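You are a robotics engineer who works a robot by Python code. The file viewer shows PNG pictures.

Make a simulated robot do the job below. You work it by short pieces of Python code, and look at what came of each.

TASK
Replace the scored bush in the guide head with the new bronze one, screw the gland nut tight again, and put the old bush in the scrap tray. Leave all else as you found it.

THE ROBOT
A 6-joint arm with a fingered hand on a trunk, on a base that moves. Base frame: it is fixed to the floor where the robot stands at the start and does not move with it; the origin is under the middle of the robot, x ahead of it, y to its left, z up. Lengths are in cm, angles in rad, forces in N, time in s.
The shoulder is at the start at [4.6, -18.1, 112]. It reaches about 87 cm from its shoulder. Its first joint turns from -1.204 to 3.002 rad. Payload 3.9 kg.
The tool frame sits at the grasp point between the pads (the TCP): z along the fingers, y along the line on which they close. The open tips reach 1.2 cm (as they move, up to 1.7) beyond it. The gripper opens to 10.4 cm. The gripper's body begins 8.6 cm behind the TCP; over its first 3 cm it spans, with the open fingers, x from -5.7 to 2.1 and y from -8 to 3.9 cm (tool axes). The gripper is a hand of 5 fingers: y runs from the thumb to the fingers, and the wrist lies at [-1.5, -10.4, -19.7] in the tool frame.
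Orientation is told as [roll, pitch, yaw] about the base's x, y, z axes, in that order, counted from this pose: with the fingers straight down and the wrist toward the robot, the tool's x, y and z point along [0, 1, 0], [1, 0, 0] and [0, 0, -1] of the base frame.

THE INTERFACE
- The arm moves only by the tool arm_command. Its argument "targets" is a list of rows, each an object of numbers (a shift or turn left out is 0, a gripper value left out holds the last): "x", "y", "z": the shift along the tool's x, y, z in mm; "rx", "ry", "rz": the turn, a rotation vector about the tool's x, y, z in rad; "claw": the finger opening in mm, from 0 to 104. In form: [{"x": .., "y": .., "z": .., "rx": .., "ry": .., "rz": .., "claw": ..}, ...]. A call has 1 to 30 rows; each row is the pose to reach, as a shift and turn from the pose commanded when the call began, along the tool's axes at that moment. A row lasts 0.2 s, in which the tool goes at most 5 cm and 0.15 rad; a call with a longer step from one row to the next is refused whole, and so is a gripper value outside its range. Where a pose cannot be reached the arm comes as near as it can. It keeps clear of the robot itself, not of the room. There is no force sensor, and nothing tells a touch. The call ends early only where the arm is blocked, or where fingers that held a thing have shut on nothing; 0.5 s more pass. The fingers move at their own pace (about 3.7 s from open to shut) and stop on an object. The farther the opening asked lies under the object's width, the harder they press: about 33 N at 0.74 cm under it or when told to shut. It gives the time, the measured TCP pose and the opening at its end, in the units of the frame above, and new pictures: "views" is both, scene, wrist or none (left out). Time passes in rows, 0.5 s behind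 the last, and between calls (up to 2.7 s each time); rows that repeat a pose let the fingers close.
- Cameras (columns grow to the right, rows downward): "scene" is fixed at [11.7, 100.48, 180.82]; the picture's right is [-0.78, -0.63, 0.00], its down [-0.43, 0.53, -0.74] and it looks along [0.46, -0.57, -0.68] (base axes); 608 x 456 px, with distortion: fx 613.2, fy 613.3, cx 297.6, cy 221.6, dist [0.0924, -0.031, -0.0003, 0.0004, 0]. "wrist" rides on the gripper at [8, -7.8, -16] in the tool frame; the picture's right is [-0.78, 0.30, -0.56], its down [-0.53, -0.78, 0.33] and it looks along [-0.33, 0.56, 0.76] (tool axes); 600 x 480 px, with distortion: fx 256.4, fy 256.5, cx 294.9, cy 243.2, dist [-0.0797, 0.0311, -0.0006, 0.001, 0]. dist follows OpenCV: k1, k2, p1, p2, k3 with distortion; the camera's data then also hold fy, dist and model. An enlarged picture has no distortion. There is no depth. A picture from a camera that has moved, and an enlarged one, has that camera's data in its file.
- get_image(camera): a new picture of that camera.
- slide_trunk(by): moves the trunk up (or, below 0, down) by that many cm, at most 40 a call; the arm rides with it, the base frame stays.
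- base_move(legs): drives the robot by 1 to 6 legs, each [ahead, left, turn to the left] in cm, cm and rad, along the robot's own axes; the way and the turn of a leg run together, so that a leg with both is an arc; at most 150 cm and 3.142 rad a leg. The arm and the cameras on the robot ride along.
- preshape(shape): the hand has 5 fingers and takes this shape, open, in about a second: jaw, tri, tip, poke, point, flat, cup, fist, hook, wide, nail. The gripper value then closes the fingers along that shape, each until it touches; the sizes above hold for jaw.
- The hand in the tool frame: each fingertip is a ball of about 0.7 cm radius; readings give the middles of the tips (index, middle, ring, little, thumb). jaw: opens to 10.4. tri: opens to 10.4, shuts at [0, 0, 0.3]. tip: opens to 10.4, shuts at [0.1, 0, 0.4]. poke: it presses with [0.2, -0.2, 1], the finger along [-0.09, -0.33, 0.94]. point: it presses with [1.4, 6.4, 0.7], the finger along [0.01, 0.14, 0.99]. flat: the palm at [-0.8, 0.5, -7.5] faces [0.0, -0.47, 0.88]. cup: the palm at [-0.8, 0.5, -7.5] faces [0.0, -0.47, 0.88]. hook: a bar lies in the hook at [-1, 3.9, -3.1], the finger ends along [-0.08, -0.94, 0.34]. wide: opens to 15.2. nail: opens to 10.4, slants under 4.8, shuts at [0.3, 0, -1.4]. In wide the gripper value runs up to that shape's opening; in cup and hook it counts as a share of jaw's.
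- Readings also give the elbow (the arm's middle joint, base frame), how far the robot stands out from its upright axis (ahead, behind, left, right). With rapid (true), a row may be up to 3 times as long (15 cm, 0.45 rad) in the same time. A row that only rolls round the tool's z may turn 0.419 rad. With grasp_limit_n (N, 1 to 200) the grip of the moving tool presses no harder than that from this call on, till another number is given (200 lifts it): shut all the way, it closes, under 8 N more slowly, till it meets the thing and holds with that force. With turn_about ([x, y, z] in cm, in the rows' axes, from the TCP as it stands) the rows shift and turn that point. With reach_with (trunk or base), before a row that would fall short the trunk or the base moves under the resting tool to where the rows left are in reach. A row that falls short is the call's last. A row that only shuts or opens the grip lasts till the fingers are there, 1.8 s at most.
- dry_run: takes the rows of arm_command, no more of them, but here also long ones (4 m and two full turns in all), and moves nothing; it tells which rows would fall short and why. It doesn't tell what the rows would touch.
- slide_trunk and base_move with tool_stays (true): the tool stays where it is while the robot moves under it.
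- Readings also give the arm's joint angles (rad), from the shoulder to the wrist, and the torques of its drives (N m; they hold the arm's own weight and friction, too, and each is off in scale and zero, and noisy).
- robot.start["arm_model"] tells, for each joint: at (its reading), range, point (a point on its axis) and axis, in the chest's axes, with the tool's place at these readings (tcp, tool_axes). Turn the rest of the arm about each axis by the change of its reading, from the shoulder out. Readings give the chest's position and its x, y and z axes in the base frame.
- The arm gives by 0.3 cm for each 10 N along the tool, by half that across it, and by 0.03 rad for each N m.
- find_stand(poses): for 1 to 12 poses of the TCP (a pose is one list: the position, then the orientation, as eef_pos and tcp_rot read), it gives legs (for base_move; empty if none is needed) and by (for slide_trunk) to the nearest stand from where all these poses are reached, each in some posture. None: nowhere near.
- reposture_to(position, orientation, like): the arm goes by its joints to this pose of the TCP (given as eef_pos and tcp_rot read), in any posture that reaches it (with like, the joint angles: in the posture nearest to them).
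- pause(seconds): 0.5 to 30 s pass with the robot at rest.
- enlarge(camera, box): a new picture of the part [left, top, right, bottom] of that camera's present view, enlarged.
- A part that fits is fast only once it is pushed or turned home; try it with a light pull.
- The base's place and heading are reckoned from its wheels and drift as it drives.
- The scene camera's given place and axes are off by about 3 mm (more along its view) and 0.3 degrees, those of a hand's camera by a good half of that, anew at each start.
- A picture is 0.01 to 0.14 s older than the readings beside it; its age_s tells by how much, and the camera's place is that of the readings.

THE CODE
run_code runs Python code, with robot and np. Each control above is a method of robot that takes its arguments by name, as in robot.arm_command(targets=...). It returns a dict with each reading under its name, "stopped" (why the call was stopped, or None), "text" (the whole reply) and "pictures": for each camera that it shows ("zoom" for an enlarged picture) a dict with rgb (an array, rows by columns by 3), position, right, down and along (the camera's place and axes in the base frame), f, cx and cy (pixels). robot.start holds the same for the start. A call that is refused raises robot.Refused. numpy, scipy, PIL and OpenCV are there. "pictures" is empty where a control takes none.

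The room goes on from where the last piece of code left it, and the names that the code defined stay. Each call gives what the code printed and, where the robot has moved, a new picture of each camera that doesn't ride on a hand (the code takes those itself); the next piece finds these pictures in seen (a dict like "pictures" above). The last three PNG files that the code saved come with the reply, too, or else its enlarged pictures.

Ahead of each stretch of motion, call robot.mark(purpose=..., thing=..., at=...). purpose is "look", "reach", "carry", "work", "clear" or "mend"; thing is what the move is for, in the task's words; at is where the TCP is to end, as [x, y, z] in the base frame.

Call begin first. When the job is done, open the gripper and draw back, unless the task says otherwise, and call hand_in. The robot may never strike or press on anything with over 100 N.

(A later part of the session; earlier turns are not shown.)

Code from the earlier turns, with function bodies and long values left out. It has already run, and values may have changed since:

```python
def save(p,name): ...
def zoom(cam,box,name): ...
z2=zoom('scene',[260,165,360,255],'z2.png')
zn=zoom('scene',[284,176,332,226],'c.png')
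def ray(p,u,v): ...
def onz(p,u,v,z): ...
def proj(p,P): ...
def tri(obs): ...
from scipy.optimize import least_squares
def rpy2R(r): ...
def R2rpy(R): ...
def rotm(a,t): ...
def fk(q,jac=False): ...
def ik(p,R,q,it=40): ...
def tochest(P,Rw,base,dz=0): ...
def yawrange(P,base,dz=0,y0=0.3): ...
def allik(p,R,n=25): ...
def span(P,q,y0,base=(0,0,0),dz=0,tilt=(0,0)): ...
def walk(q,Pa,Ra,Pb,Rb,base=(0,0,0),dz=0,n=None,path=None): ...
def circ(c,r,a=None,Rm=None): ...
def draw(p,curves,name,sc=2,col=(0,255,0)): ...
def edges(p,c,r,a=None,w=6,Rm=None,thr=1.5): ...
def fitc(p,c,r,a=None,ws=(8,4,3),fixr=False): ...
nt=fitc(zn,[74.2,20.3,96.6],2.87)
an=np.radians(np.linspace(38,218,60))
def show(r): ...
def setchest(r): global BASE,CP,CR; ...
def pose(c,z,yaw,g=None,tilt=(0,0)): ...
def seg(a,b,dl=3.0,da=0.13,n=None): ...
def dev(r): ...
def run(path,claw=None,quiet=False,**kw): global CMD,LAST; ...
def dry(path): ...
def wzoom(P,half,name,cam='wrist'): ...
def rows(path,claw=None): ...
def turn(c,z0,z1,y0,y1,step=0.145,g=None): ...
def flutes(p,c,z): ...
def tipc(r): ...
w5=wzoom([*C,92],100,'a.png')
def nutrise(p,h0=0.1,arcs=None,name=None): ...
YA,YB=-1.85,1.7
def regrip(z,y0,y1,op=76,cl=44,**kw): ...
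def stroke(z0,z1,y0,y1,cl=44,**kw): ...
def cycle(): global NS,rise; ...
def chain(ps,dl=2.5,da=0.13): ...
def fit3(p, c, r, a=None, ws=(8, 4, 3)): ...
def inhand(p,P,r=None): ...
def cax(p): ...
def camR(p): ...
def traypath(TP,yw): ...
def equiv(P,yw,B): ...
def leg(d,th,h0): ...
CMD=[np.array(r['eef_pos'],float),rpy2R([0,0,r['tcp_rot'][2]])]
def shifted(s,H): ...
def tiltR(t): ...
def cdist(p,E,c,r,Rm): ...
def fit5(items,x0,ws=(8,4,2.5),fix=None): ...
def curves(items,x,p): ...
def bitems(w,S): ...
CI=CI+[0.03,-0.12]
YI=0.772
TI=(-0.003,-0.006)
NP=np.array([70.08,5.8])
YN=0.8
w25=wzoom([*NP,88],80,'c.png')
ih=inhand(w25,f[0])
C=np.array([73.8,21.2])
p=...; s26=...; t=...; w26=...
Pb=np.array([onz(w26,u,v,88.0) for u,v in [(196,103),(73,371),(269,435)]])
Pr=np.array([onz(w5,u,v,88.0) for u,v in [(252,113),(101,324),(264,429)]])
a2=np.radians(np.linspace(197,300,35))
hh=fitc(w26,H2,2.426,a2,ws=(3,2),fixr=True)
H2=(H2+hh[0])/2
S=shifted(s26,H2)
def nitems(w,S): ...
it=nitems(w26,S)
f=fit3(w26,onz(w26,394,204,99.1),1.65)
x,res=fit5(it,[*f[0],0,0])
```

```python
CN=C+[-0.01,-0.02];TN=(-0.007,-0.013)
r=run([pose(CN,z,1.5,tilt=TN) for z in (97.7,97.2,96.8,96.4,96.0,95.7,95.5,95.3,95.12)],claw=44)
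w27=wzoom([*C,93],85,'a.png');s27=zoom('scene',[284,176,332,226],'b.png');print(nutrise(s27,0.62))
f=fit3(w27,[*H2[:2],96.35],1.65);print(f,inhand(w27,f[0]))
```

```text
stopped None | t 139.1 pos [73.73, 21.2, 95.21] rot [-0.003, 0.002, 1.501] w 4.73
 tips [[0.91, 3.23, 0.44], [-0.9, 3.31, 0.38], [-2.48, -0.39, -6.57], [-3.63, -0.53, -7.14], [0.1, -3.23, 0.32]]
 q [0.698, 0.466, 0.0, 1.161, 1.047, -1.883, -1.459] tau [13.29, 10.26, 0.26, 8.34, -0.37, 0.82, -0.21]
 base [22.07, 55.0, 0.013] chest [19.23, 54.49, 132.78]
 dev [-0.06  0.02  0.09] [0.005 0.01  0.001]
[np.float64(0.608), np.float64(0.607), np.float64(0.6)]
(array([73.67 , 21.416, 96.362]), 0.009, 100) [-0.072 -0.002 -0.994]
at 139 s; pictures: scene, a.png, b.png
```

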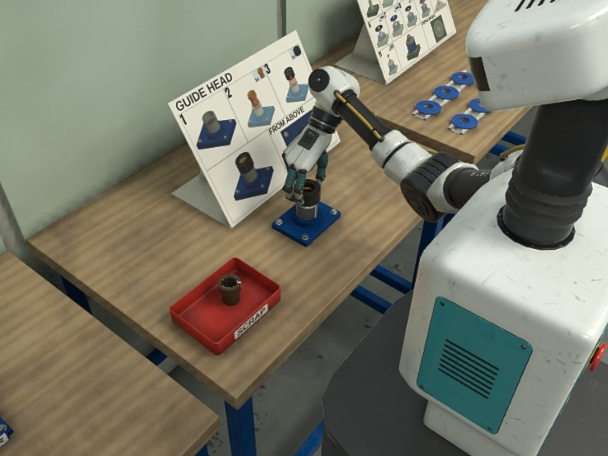

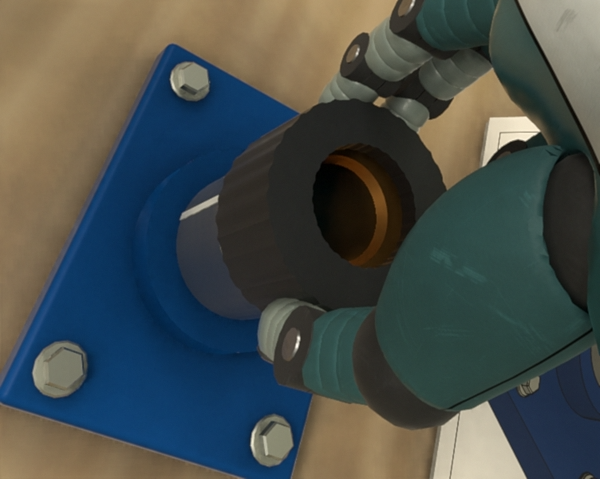

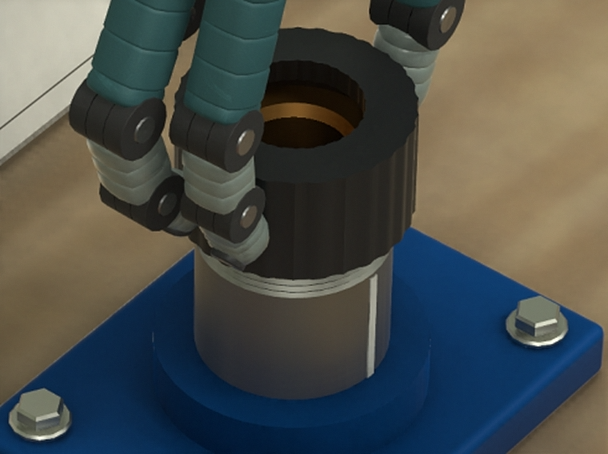

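```python
C=np.array([73.79,21.19])
robot.mark(purpose='work',thing='gland nut',at=[73.79,21.19,94.9])
p=[pose(C,95.05,1.42,tilt=(-0.004,-0.007)),pose(C,95.03,1.3)]+turn(C,95.03,94.92,1.3,YA,0.18)
r=run(p,claw=44)
w28=wzoom([*C,93],85,'a.png');f=fit3(w28,[*H2[:2],96.22],1.65);print(f,inhand(w28,f[0]))
if not r['stopped']:
    r=regrip(95.3,YA,YB)
    s28=zoom('scene',[284,176,332,226],'b.png');print(nutrise(s28,0.5))
```

```text
stopped None | t 143.5 pos [73.99, 21.35, 95.27] rot [0.001, 0.0, -1.849] w 4.76
 tips [[0.99, 3.11, 0.4], [-0.83, 3.16, 0.38], [-2.48, -0.39, -6.57], [-3.63, -0.53, -7.14], [-0.1, -3.4, 0.26]]
 q [0.637, 0.016, 0.0, 1.148, -0.648, -1.908, 1.674] tau [10.68, 3.99, 0.21, 7.45, -2.28, -2.09, -0.25]
 base [22.07, 55.0, 0.013] chest [19.5, 54.67, 132.84]
 dev [0.2  0.16 0.35] [-0.    -0.001  0.001]
(array([73.804, 21.254, 96.223]), 0.009, 102) [-0.034 -0.068 -0.988]
stopped None | t 149.0 pos [73.75, 21.17, 95.24] rot [0.002, -0.005, 1.698] w 4.42
 tips [[0.92, 3.14, 0.31], [-0.93, 3.32, 0.44], [-2.54, -0.63, -6.16], [-3.56, -0.78, -6.74], [0.16, -3.28, 0.2]]
 q [0.803, 0.422, 0.0, 0.993, 0.969, -1.983, -1.688] tau [13.35, 7.57, 0.19, 8.21, 0.35, -0.02, -0.08]
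 base [22.07, 55.0, 0.013] chest [19.29, 54.47, 132.84]
 dev [-0.04 -0.02 -0.06] [ 0.005  0.003 -0.002]
[np.float64(0.496), np.float64(0.505), np.float64(0.492)]
at 149 s; pictures: scene, a.png, b.png
```

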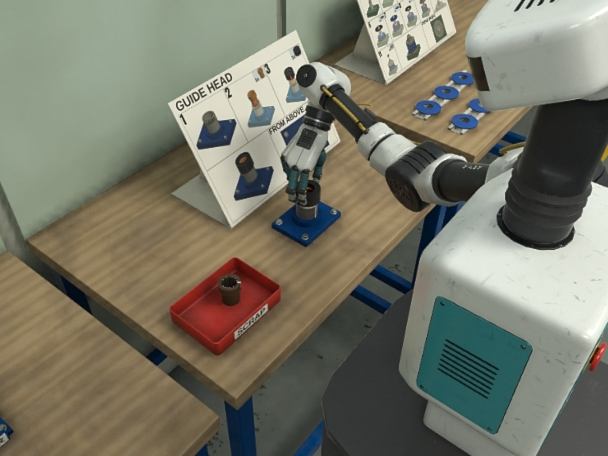

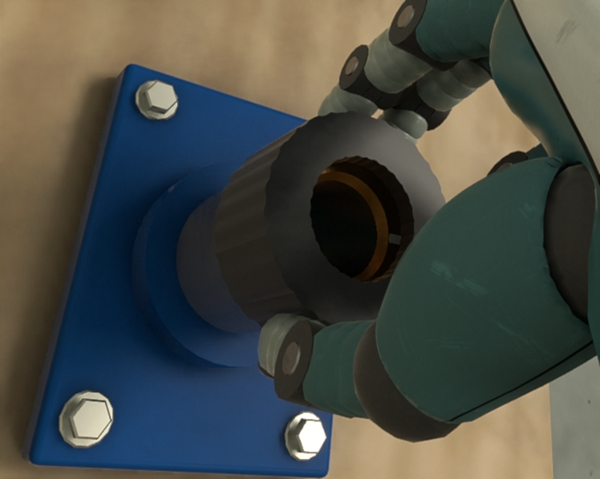

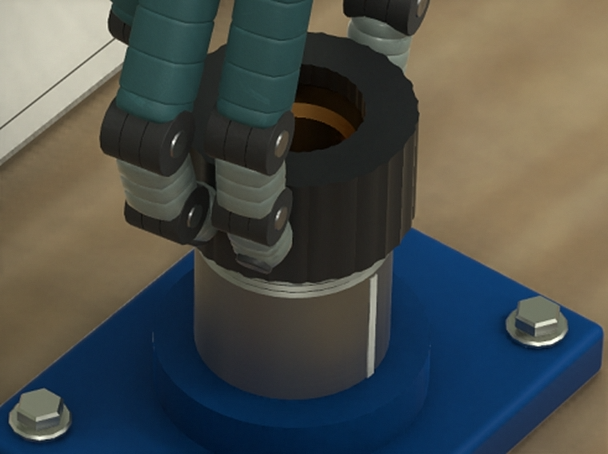

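```python
rise=0.497
for k in range(4):
    z=CMD[0][2]
    robot.mark(purpose='work',thing='gland nut',at=[73.79,21.19,round(z-0.13,2)])
    r=stroke(z,z-0.13,YB,YA,quiet=True);print('end',r['gripper_width'],*dev(r),r['joint torques'],r['fingertips'][4])
    if r['stopped']:break
    r=regrip(94.8+rise-0.113,YA,YB,quiet=True)
    if r['stopped']:break
    s29=zoom('scene',[284,176,332,226],'b.png');h=nutrise(s29,rise-0.11);print(h);new=float(np.median(h));ok=abs(rise-new-0.113)<0.04;rise=new
    if not ok:break
show(r);w29=wzoom([*C,93],85,'a.png')
```

```text
end 4.73 [0.02 0.05 0.02] [-0.002 -0.003 -0.007] [11.87, 3.78, 0.14, 7.69, -3.08, -2.21, -0.21] [0.16, -3.28, 0.2]
[np.float64(0.39), np.float64(0.394), np.float64(0.383)]
end 4.73 [0.14 0.09 0.11] [-0.006 -0.     0.   ] [11.62, 4.3, 0.36, 8.03, -3.21, -1.58, -0.15] [0.01, -3.41, 0.32]
[np.float64(0.268), np.float64(0.283), np.float64(0.271)]
end 4.73 [0.19 0.05 0.  ] [-0.002 -0.003  0.002] [11.23, 2.61, 0.28, 8.28, -1.9, -1.53, -0.19] [0.07, -3.49, 0.28]
[np.float64(0.16), np.float64(0.171), np.float64(0.161)]
end 4.76 [0.03 0.07 0.16] [-0.001 -0.004  0.003] [11.12, 3.75, 0.33, 8.01, -2.38, -1.82, -0.19] [0.13, -3.44, 0.29]
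[np.float64(0.054), np.float64(0.066), np.float64(0.049)]
stopped None | t 187.4 pos [73.74, 21.22, 94.98] rot [0.006, -0.006, 1.7] w 4.36
 tips [[0.87, 3.19, 0.42], [-0.94, 3.2, 0.42], [-2.48, -0.74, -6.05], [-3.68, -0.74, -6.72], [0.09, -3.27, 0.29]]
 q [0.808, 0.417, 0.0, 0.974, 0.956, -1.979, -1.7] tau [12.82, 7.97, -0.07, 8.43, -0.02, -0.12, -0.09]
 base [22.07, 55.0, 0.013] chest [19.33, 54.46, 132.86]
at 187 s; pictures: scene, b.png, a.png
```

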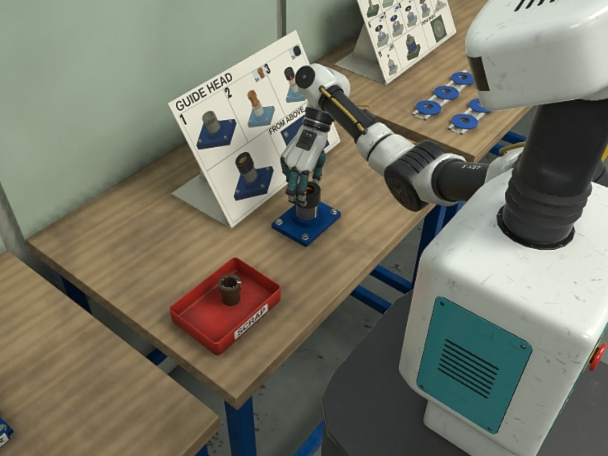

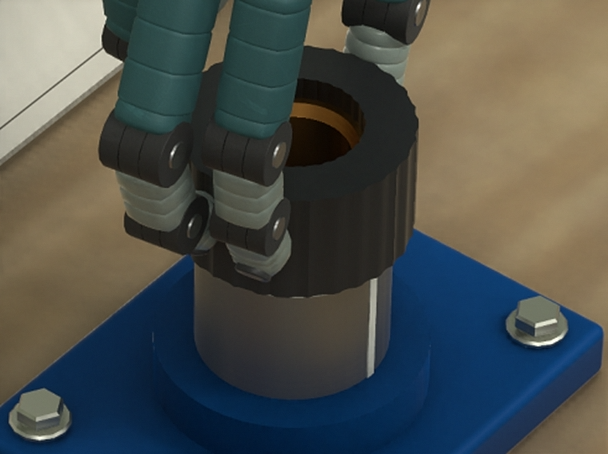

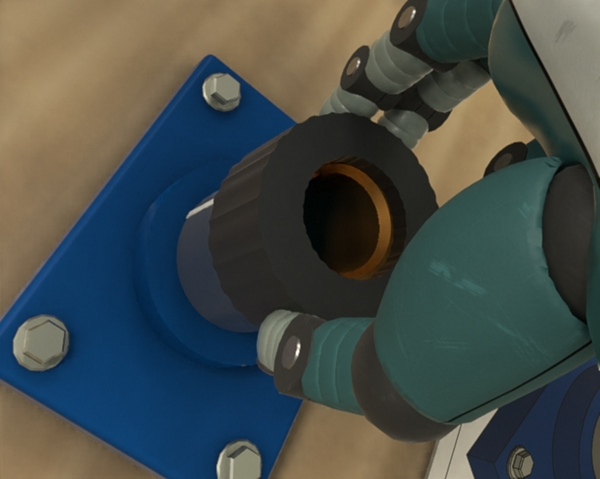

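```python
def phase(p,c,z,r0):
    a=np.linspace(0,2*np.pi,720,endpoint=False);E=edges(p,[*c,z],r0,a,w=4);P=np.array([onz(p,u,v,z) for u,v in E])[:,:2]-c
    th=np.arctan2(P[:,1],P[:,0]);rr=np.hypot(*P.T);A=np.c_[np.ones_like(th),np.cos(th),np.sin(th),np.cos(30*th),np.sin(30*th)]
    s=least_squares(lambda x:A@x-rr,[r0,0,0,0,0],loss='cauchy',f_scale=0.02).x
    return round(float(np.arctan2(s[4],s[3])/30),3),round(float(np.hypot(s[3],s[4])),3)
def state():
    w=wzoom([*C,93],85,'a.png');s=zoom('scene',[284,176,332,226],'b.png');f=fit3(w,[*H2[:2],95.75],1.65)
    print('nut',f[0],'phase wrist',phase(w,f[0][:2],f[0][2],2.93),'scene',phase(s,nt[0][:2],96.62,2.88),'rise',nutrise(s,0.02));return w,s
print('orig',phase(zn,nt[0][:2],96.6,2.88));state()
robot.mark(purpose='work',thing='gland nut',at=[73.79,21.19,94.78])
z=CMD[0][2];r=run(turn(C,z,z-0.05,YB,0.3,0.18)+turn(C,z-0.05,z-0.06,0.3,-0.05,0.09),claw=0);state();
```

```text
orig (-0.091, 0.02)
nut [73.818 21.191 95.773] phase wrist (0.061, 0.022) scene (0.069, 0.021) rise [np.float64(0.055), np.float64(0.064), np.float64(0.048)]
stopped None | t 190.4 pos [73.66, 21.33, 94.93] rot [0.009, -0.003, -0.047] w 4.09
 tips [[1.0, 3.07, 0.42], [-0.94, 3.2, 0.42], [-2.52, -0.44, -6.52], [-3.74, -0.47, -7.01], [-0.07, -3.36, 0.35]]
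 q [0.251, 0.375, 0.0, 1.782, 0.318, -1.37, 0.141] tau [8.02, 13.38, 0.3, 8.06, -3.29, -0.2, -0.19]
 base [22.07, 55.0, 0.013] chest [19.49, 54.7, 132.74]
 dev [-0.13  0.14  0.14] [ 0.009 -0.003  0.003]
nut [73.904 21.474 95.804] phase wrist (0.033, 0.02) scene (0.053, 0.021) rise [np.float64(-0.003), np.float64(0.002), np.float64(-0.003)]
at 190 s; pictures: scene, a.png, b.png
```

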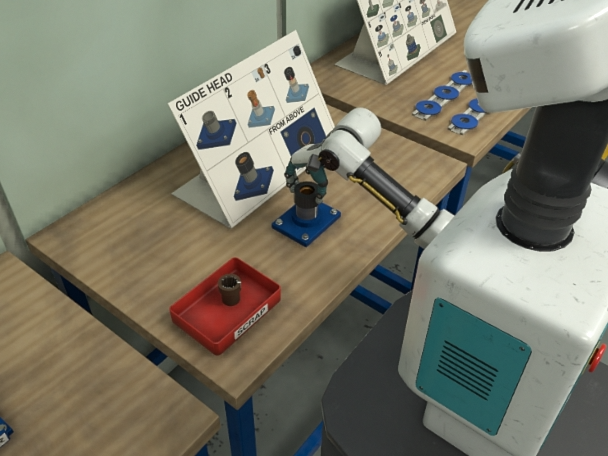

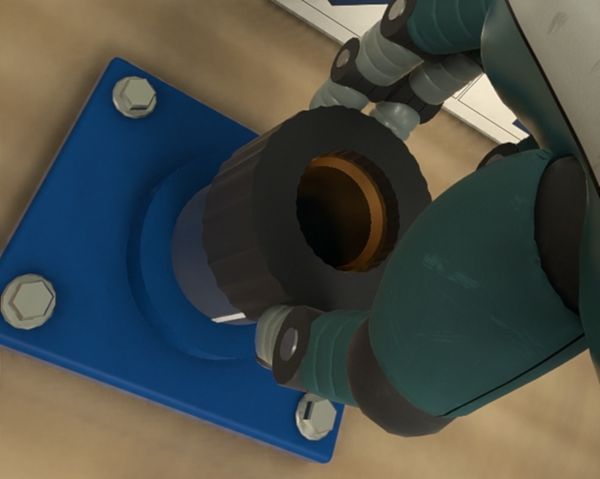

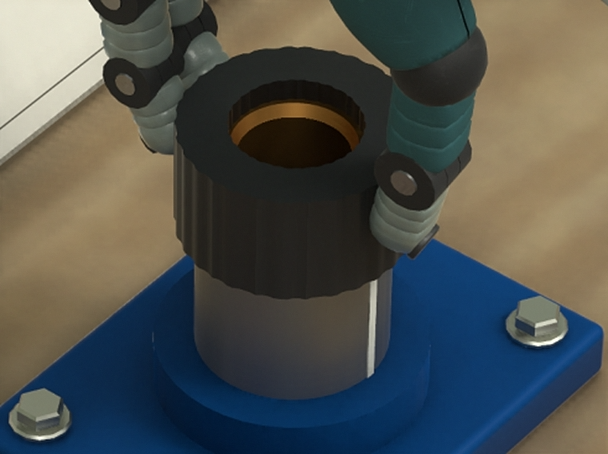

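```python
z=CMD[0][2];r=run(turn(C,z,z,-0.05,-0.35,0.06),claw=0);state();
```

```text
stopped None | t 191.7 pos [73.97, 21.69, 95.06] rot [0.003, -0.005, -0.332] w 3.9
 tips [[1.09, 3.02, 0.39], [-0.72, 3.2, 0.37], [-2.52, -0.38, -6.5], [-3.74, -0.47, -7.01], [-0.49, -3.31, 0.32]]
 q [0.271, 0.258, 0.0, 1.763, 0.037, -1.414, 0.365] tau [8.04, 12.39, 0.01, 7.6, -3.84, -0.76, 0.27]
 base [22.07, 55.0, 0.013] chest [19.43, 54.67, 132.91]
 dev [0.18 0.5  0.27] [ 0.001 -0.006  0.018]
nut [73.758 21.413 95.664] phase wrist (0.099, 0.023) scene (-0.093, 0.024) rise [np.float64(-0.016), np.float64(-0.011), np.float64(-0.009)]
at 192 s; pictures: scene, a.png, b.png
```

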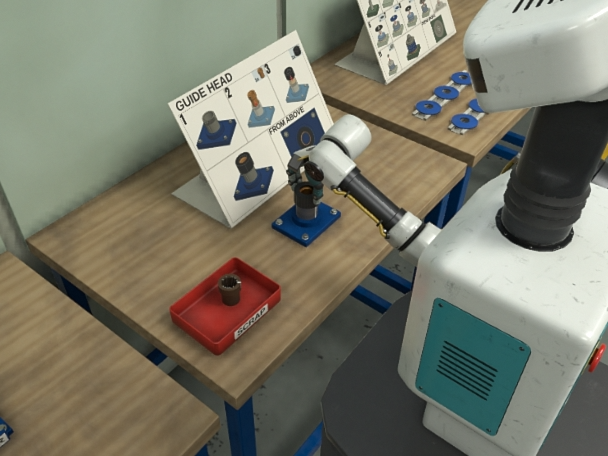

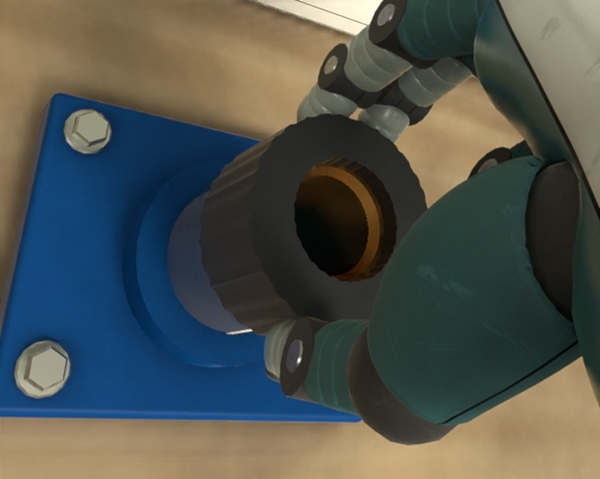

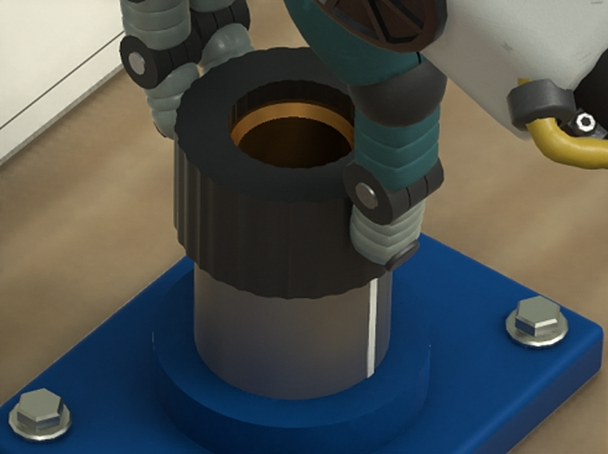

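```python
r=run(turn(C,z,z,-0.35,-0.52,0.045),claw=0);state();
```

```text
stopped None | t 192.9 pos [73.9, 21.38, 94.95] rot [0.006, -0.002, -0.498] w 3.95
 tips [[1.02, 2.99, 0.42], [-0.84, 3.13, 0.43], [-2.52, -0.38, -6.5], [-3.74, -0.47, -7.01], [0.07, -3.36, 0.3]]
 q [0.293, 0.206, 0.0, 1.728, -0.103, -1.445, 0.497] tau [8.94, 7.51, 0.23, 7.66, -2.53, -0.37, 0.35]
 base [22.07, 55.0, 0.013] chest [19.33, 54.45, 132.81]
 dev [0.11 0.19 0.16] [ 0.004 -0.005  0.022]
nut [73.916 21.428 95.707] phase wrist (0.029, 0.021) scene (0.037, 0.021) rise [np.float64(0.033), np.float64(-0.01), np.float64(0.068)]
at 193 s; pictures: scene, a.png, b.png
```

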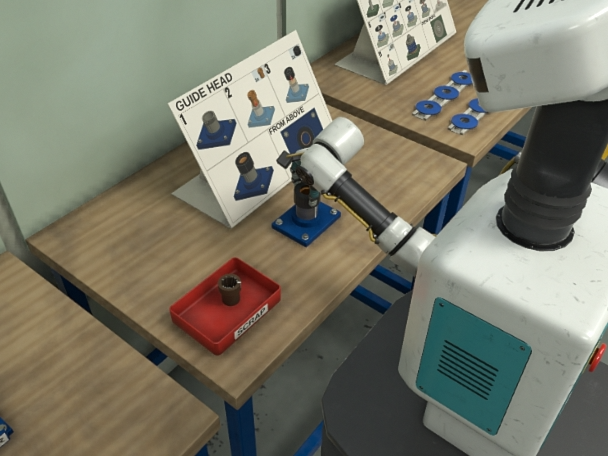

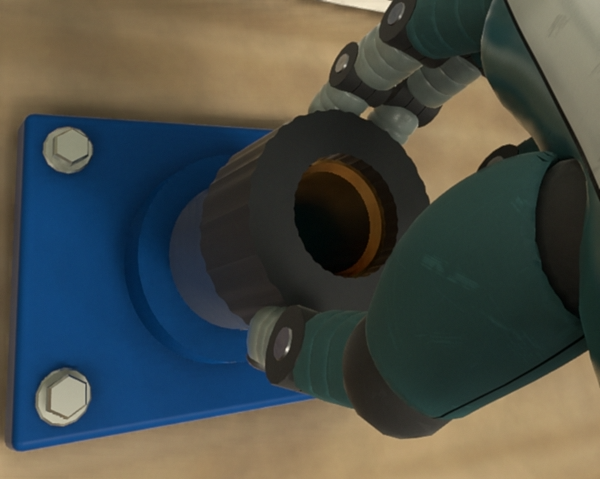

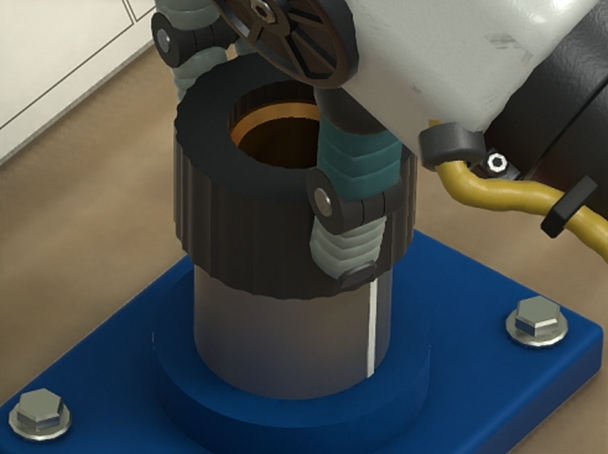

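```python
r=run(turn(C,z,z,-0.52,-0.70,0.045),claw=0);state();
```

```text
stopped None | t 194.0 pos [74.03, 21.52, 94.93] rot [0.007, 0.001, -0.673] w 3.94
 tips [[1.02, 2.99, 0.42], [-0.69, 3.21, 0.4], [-2.52, -0.38, -6.5], [-3.74, -0.47, -7.01], [-0.2, -3.25, 0.24]]
 q [0.321, 0.15, 0.0, 1.684, -0.243, -1.484, 0.637] tau [8.5, 8.84, 0.11, 7.9, -3.8, -1.32, 0.44]
 base [22.07, 55.0, 0.013] chest [19.47, 54.64, 132.85]
 dev [0.24 0.33 0.14] [ 0.006 -0.004  0.027]
nut [73.979 21.425 95.631] phase wrist (-0.046, 0.022) scene (-0.023, 0.024) rise [np.float64(0.144), np.float64(-0.01), np.float64(-0.094)]
at 194 s; pictures: scene, a.png, b.png
```

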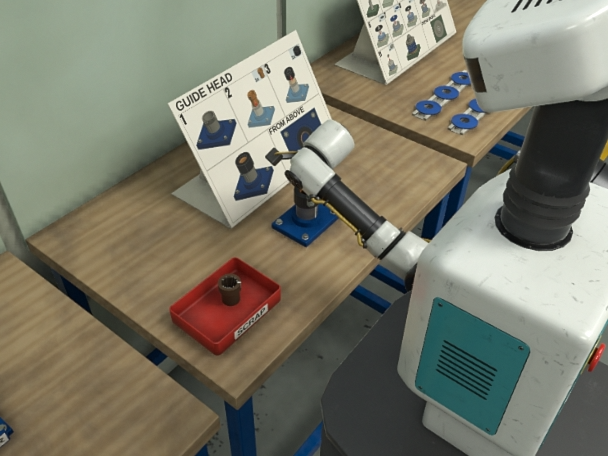

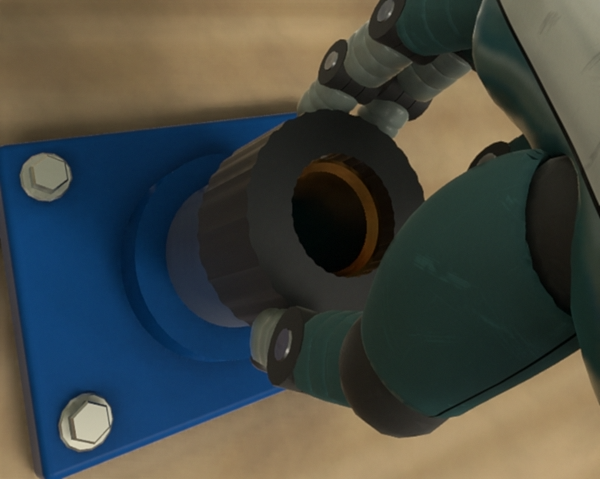

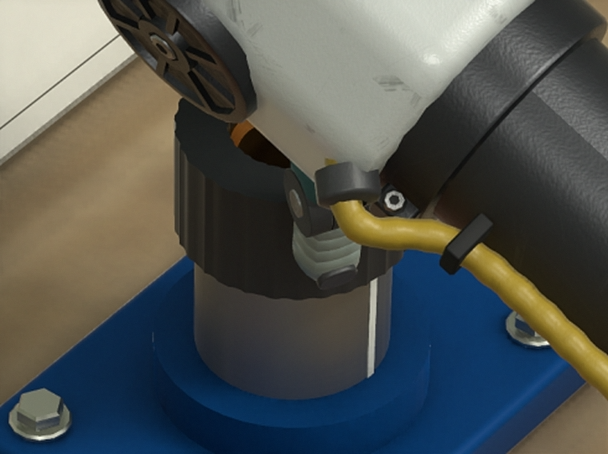

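```python
robot.mark(purpose='clear',thing='gland nut',at=[70,14,106])
p=[(CMD[0].copy(),CMD[1].copy())]+chain([pose(C,98.5,-0.7)+(1.5,),pose(C+[-1,-1.8],102.5,-0.62),pose([70,14],106,-0.4)])
t=robot.dry_run(targets=rows(p))['text'];print(len(p),t[:200])
if t.startswith('every'):
    r=run(p,claw=[80]+[90]*(len(p)-1))
    s=zoom('scene',[284,176,332,226],'b.png');print(phase(s,nt[0][:2],96.6,2.88),nutrise(s,0.0))
    w=wzoom([*C,93],70,'a.png');s30=wzoom([71,49,89],60,'c.png','scene')
```

```text
9 every row is in reach
fingertips at the last pose, as now bent (base frame): [[73.1, 13.8, 105.6], [72.7, 12.2, 105.6], [68.7, 11.9, 112.5], [68.1, 10.8, 113.0], [66.9, 15.1, 105.7]]
stopped None | t 197.2 pos [69.81, 14.13, 106.0] rot [0.005, 0.005, -0.4] w 8.59
 tips [[0.86, 5.2, 0.3], [-1.0, 5.15, 0.3], [-2.43, -0.74, -5.62], [-3.68, -0.82, -6.2], [-0.06, -5.34, 0.17]]
 q [0.272, 0.675, 0.0, 2.002, 0.398, -1.646, 0.593] tau [8.51, 13.35, 0.27, 5.81, -1.66, 0.77, -0.14]
 base [22.06, 55.0, 0.013] chest [19.19, 54.55, 132.79]
 dev [-0.19  0.13  0.  ] [ 0.007  0.003 -0.   ]
(-0.034, 0.021) [np.float64(0.007), np.float64(0.006), np.float64(-0.005)]
at 197 s; pictures: scene, b.png, a.png, c.png
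```

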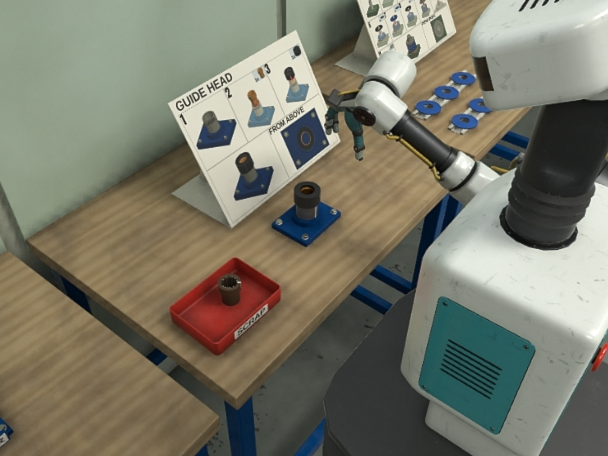

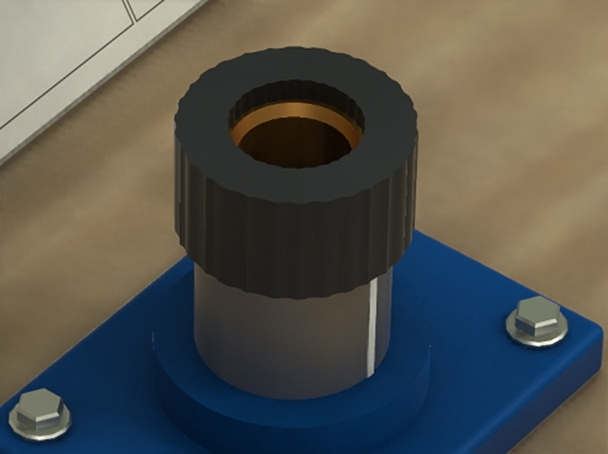

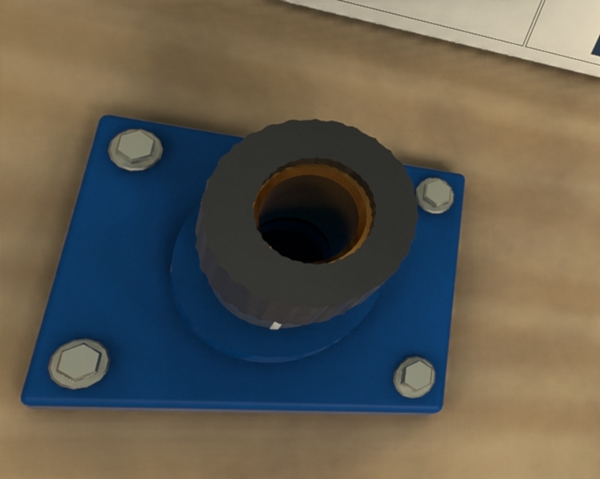

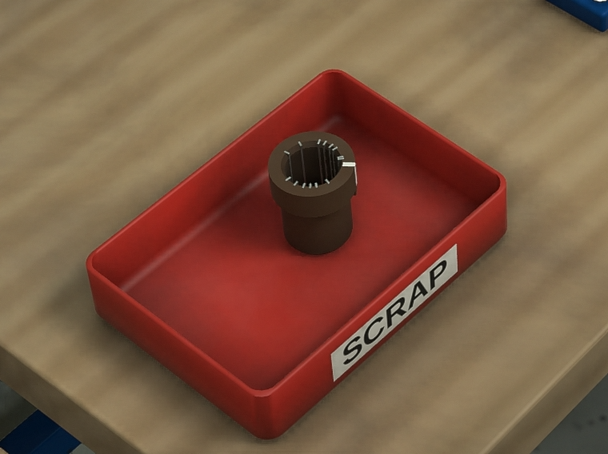

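```python
def hfit(p,dz,r0,a0,a1):
    c=nt[0];z=c[2]+dz;a=np.radians(np.linspace(a0,a1,int((a1-a0)*2)));E=edges(p,[*c[:2],z],r0,a,w=3);P=np.array([onz(p,u,v,z) for u,v in E])[:,:2]-c[:2]
    th=np.arctan2(P[:,1],P[:,0]);rr=np.hypot(*P.T)
    A=np.c_[np.ones_like(th),np.cos(th),np.sin(th),np.cos(30*th),np.sin(30*th),np.cos(60*th),np.sin(60*th)]
    s=least_squares(lambda x:A@x-rr,[r0,0,0,0,0,0,0],loss='soft_l1',f_scale=0.01).x
    d=(c[:2]-p['position'][:2])/(p['position'][2]-z);return round(float(s[1:3]@d/(d@d)),4),round(float(s[0]),3)
print('first',hfit(zn,0,1.63,0,360),hfit(zn,0,2.88,0,360))
for k in range(3):
    s=zoom('scene',[284,176,332,226],'b.png');print('now  ',hfit(s,0,1.63,0,360),hfit(s,0,2.88,0,360))
print('first',hfit(z2,0,1.63,0,360),hfit(z2,0,2.88,0,360))
s=zoom('scene',[260,165,360,255],'b.png');print('now  ',hfit(s,0,1.63,0,360),hfit(s,0,2.88,0,360))
```

```text
first (0.0047, 1.63) (0.0017, 2.88)
now   (-0.0016, 1.63) (-0.0054, 2.88)
now   (-0.0017, 1.63) (-0.0053, 2.88)
now   (-0.0017, 1.63) (-0.0055, 2.88)
first (0.015, 1.626) (0.0095, 2.879)
now   (0.0092, 1.625) (0.002, 2.878)
at 197 s; pictures: b.png
```

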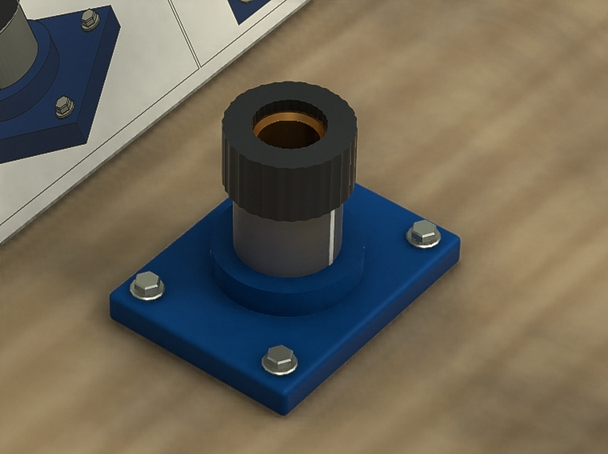

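Request:
hand_in()

```text
Handed in.
```

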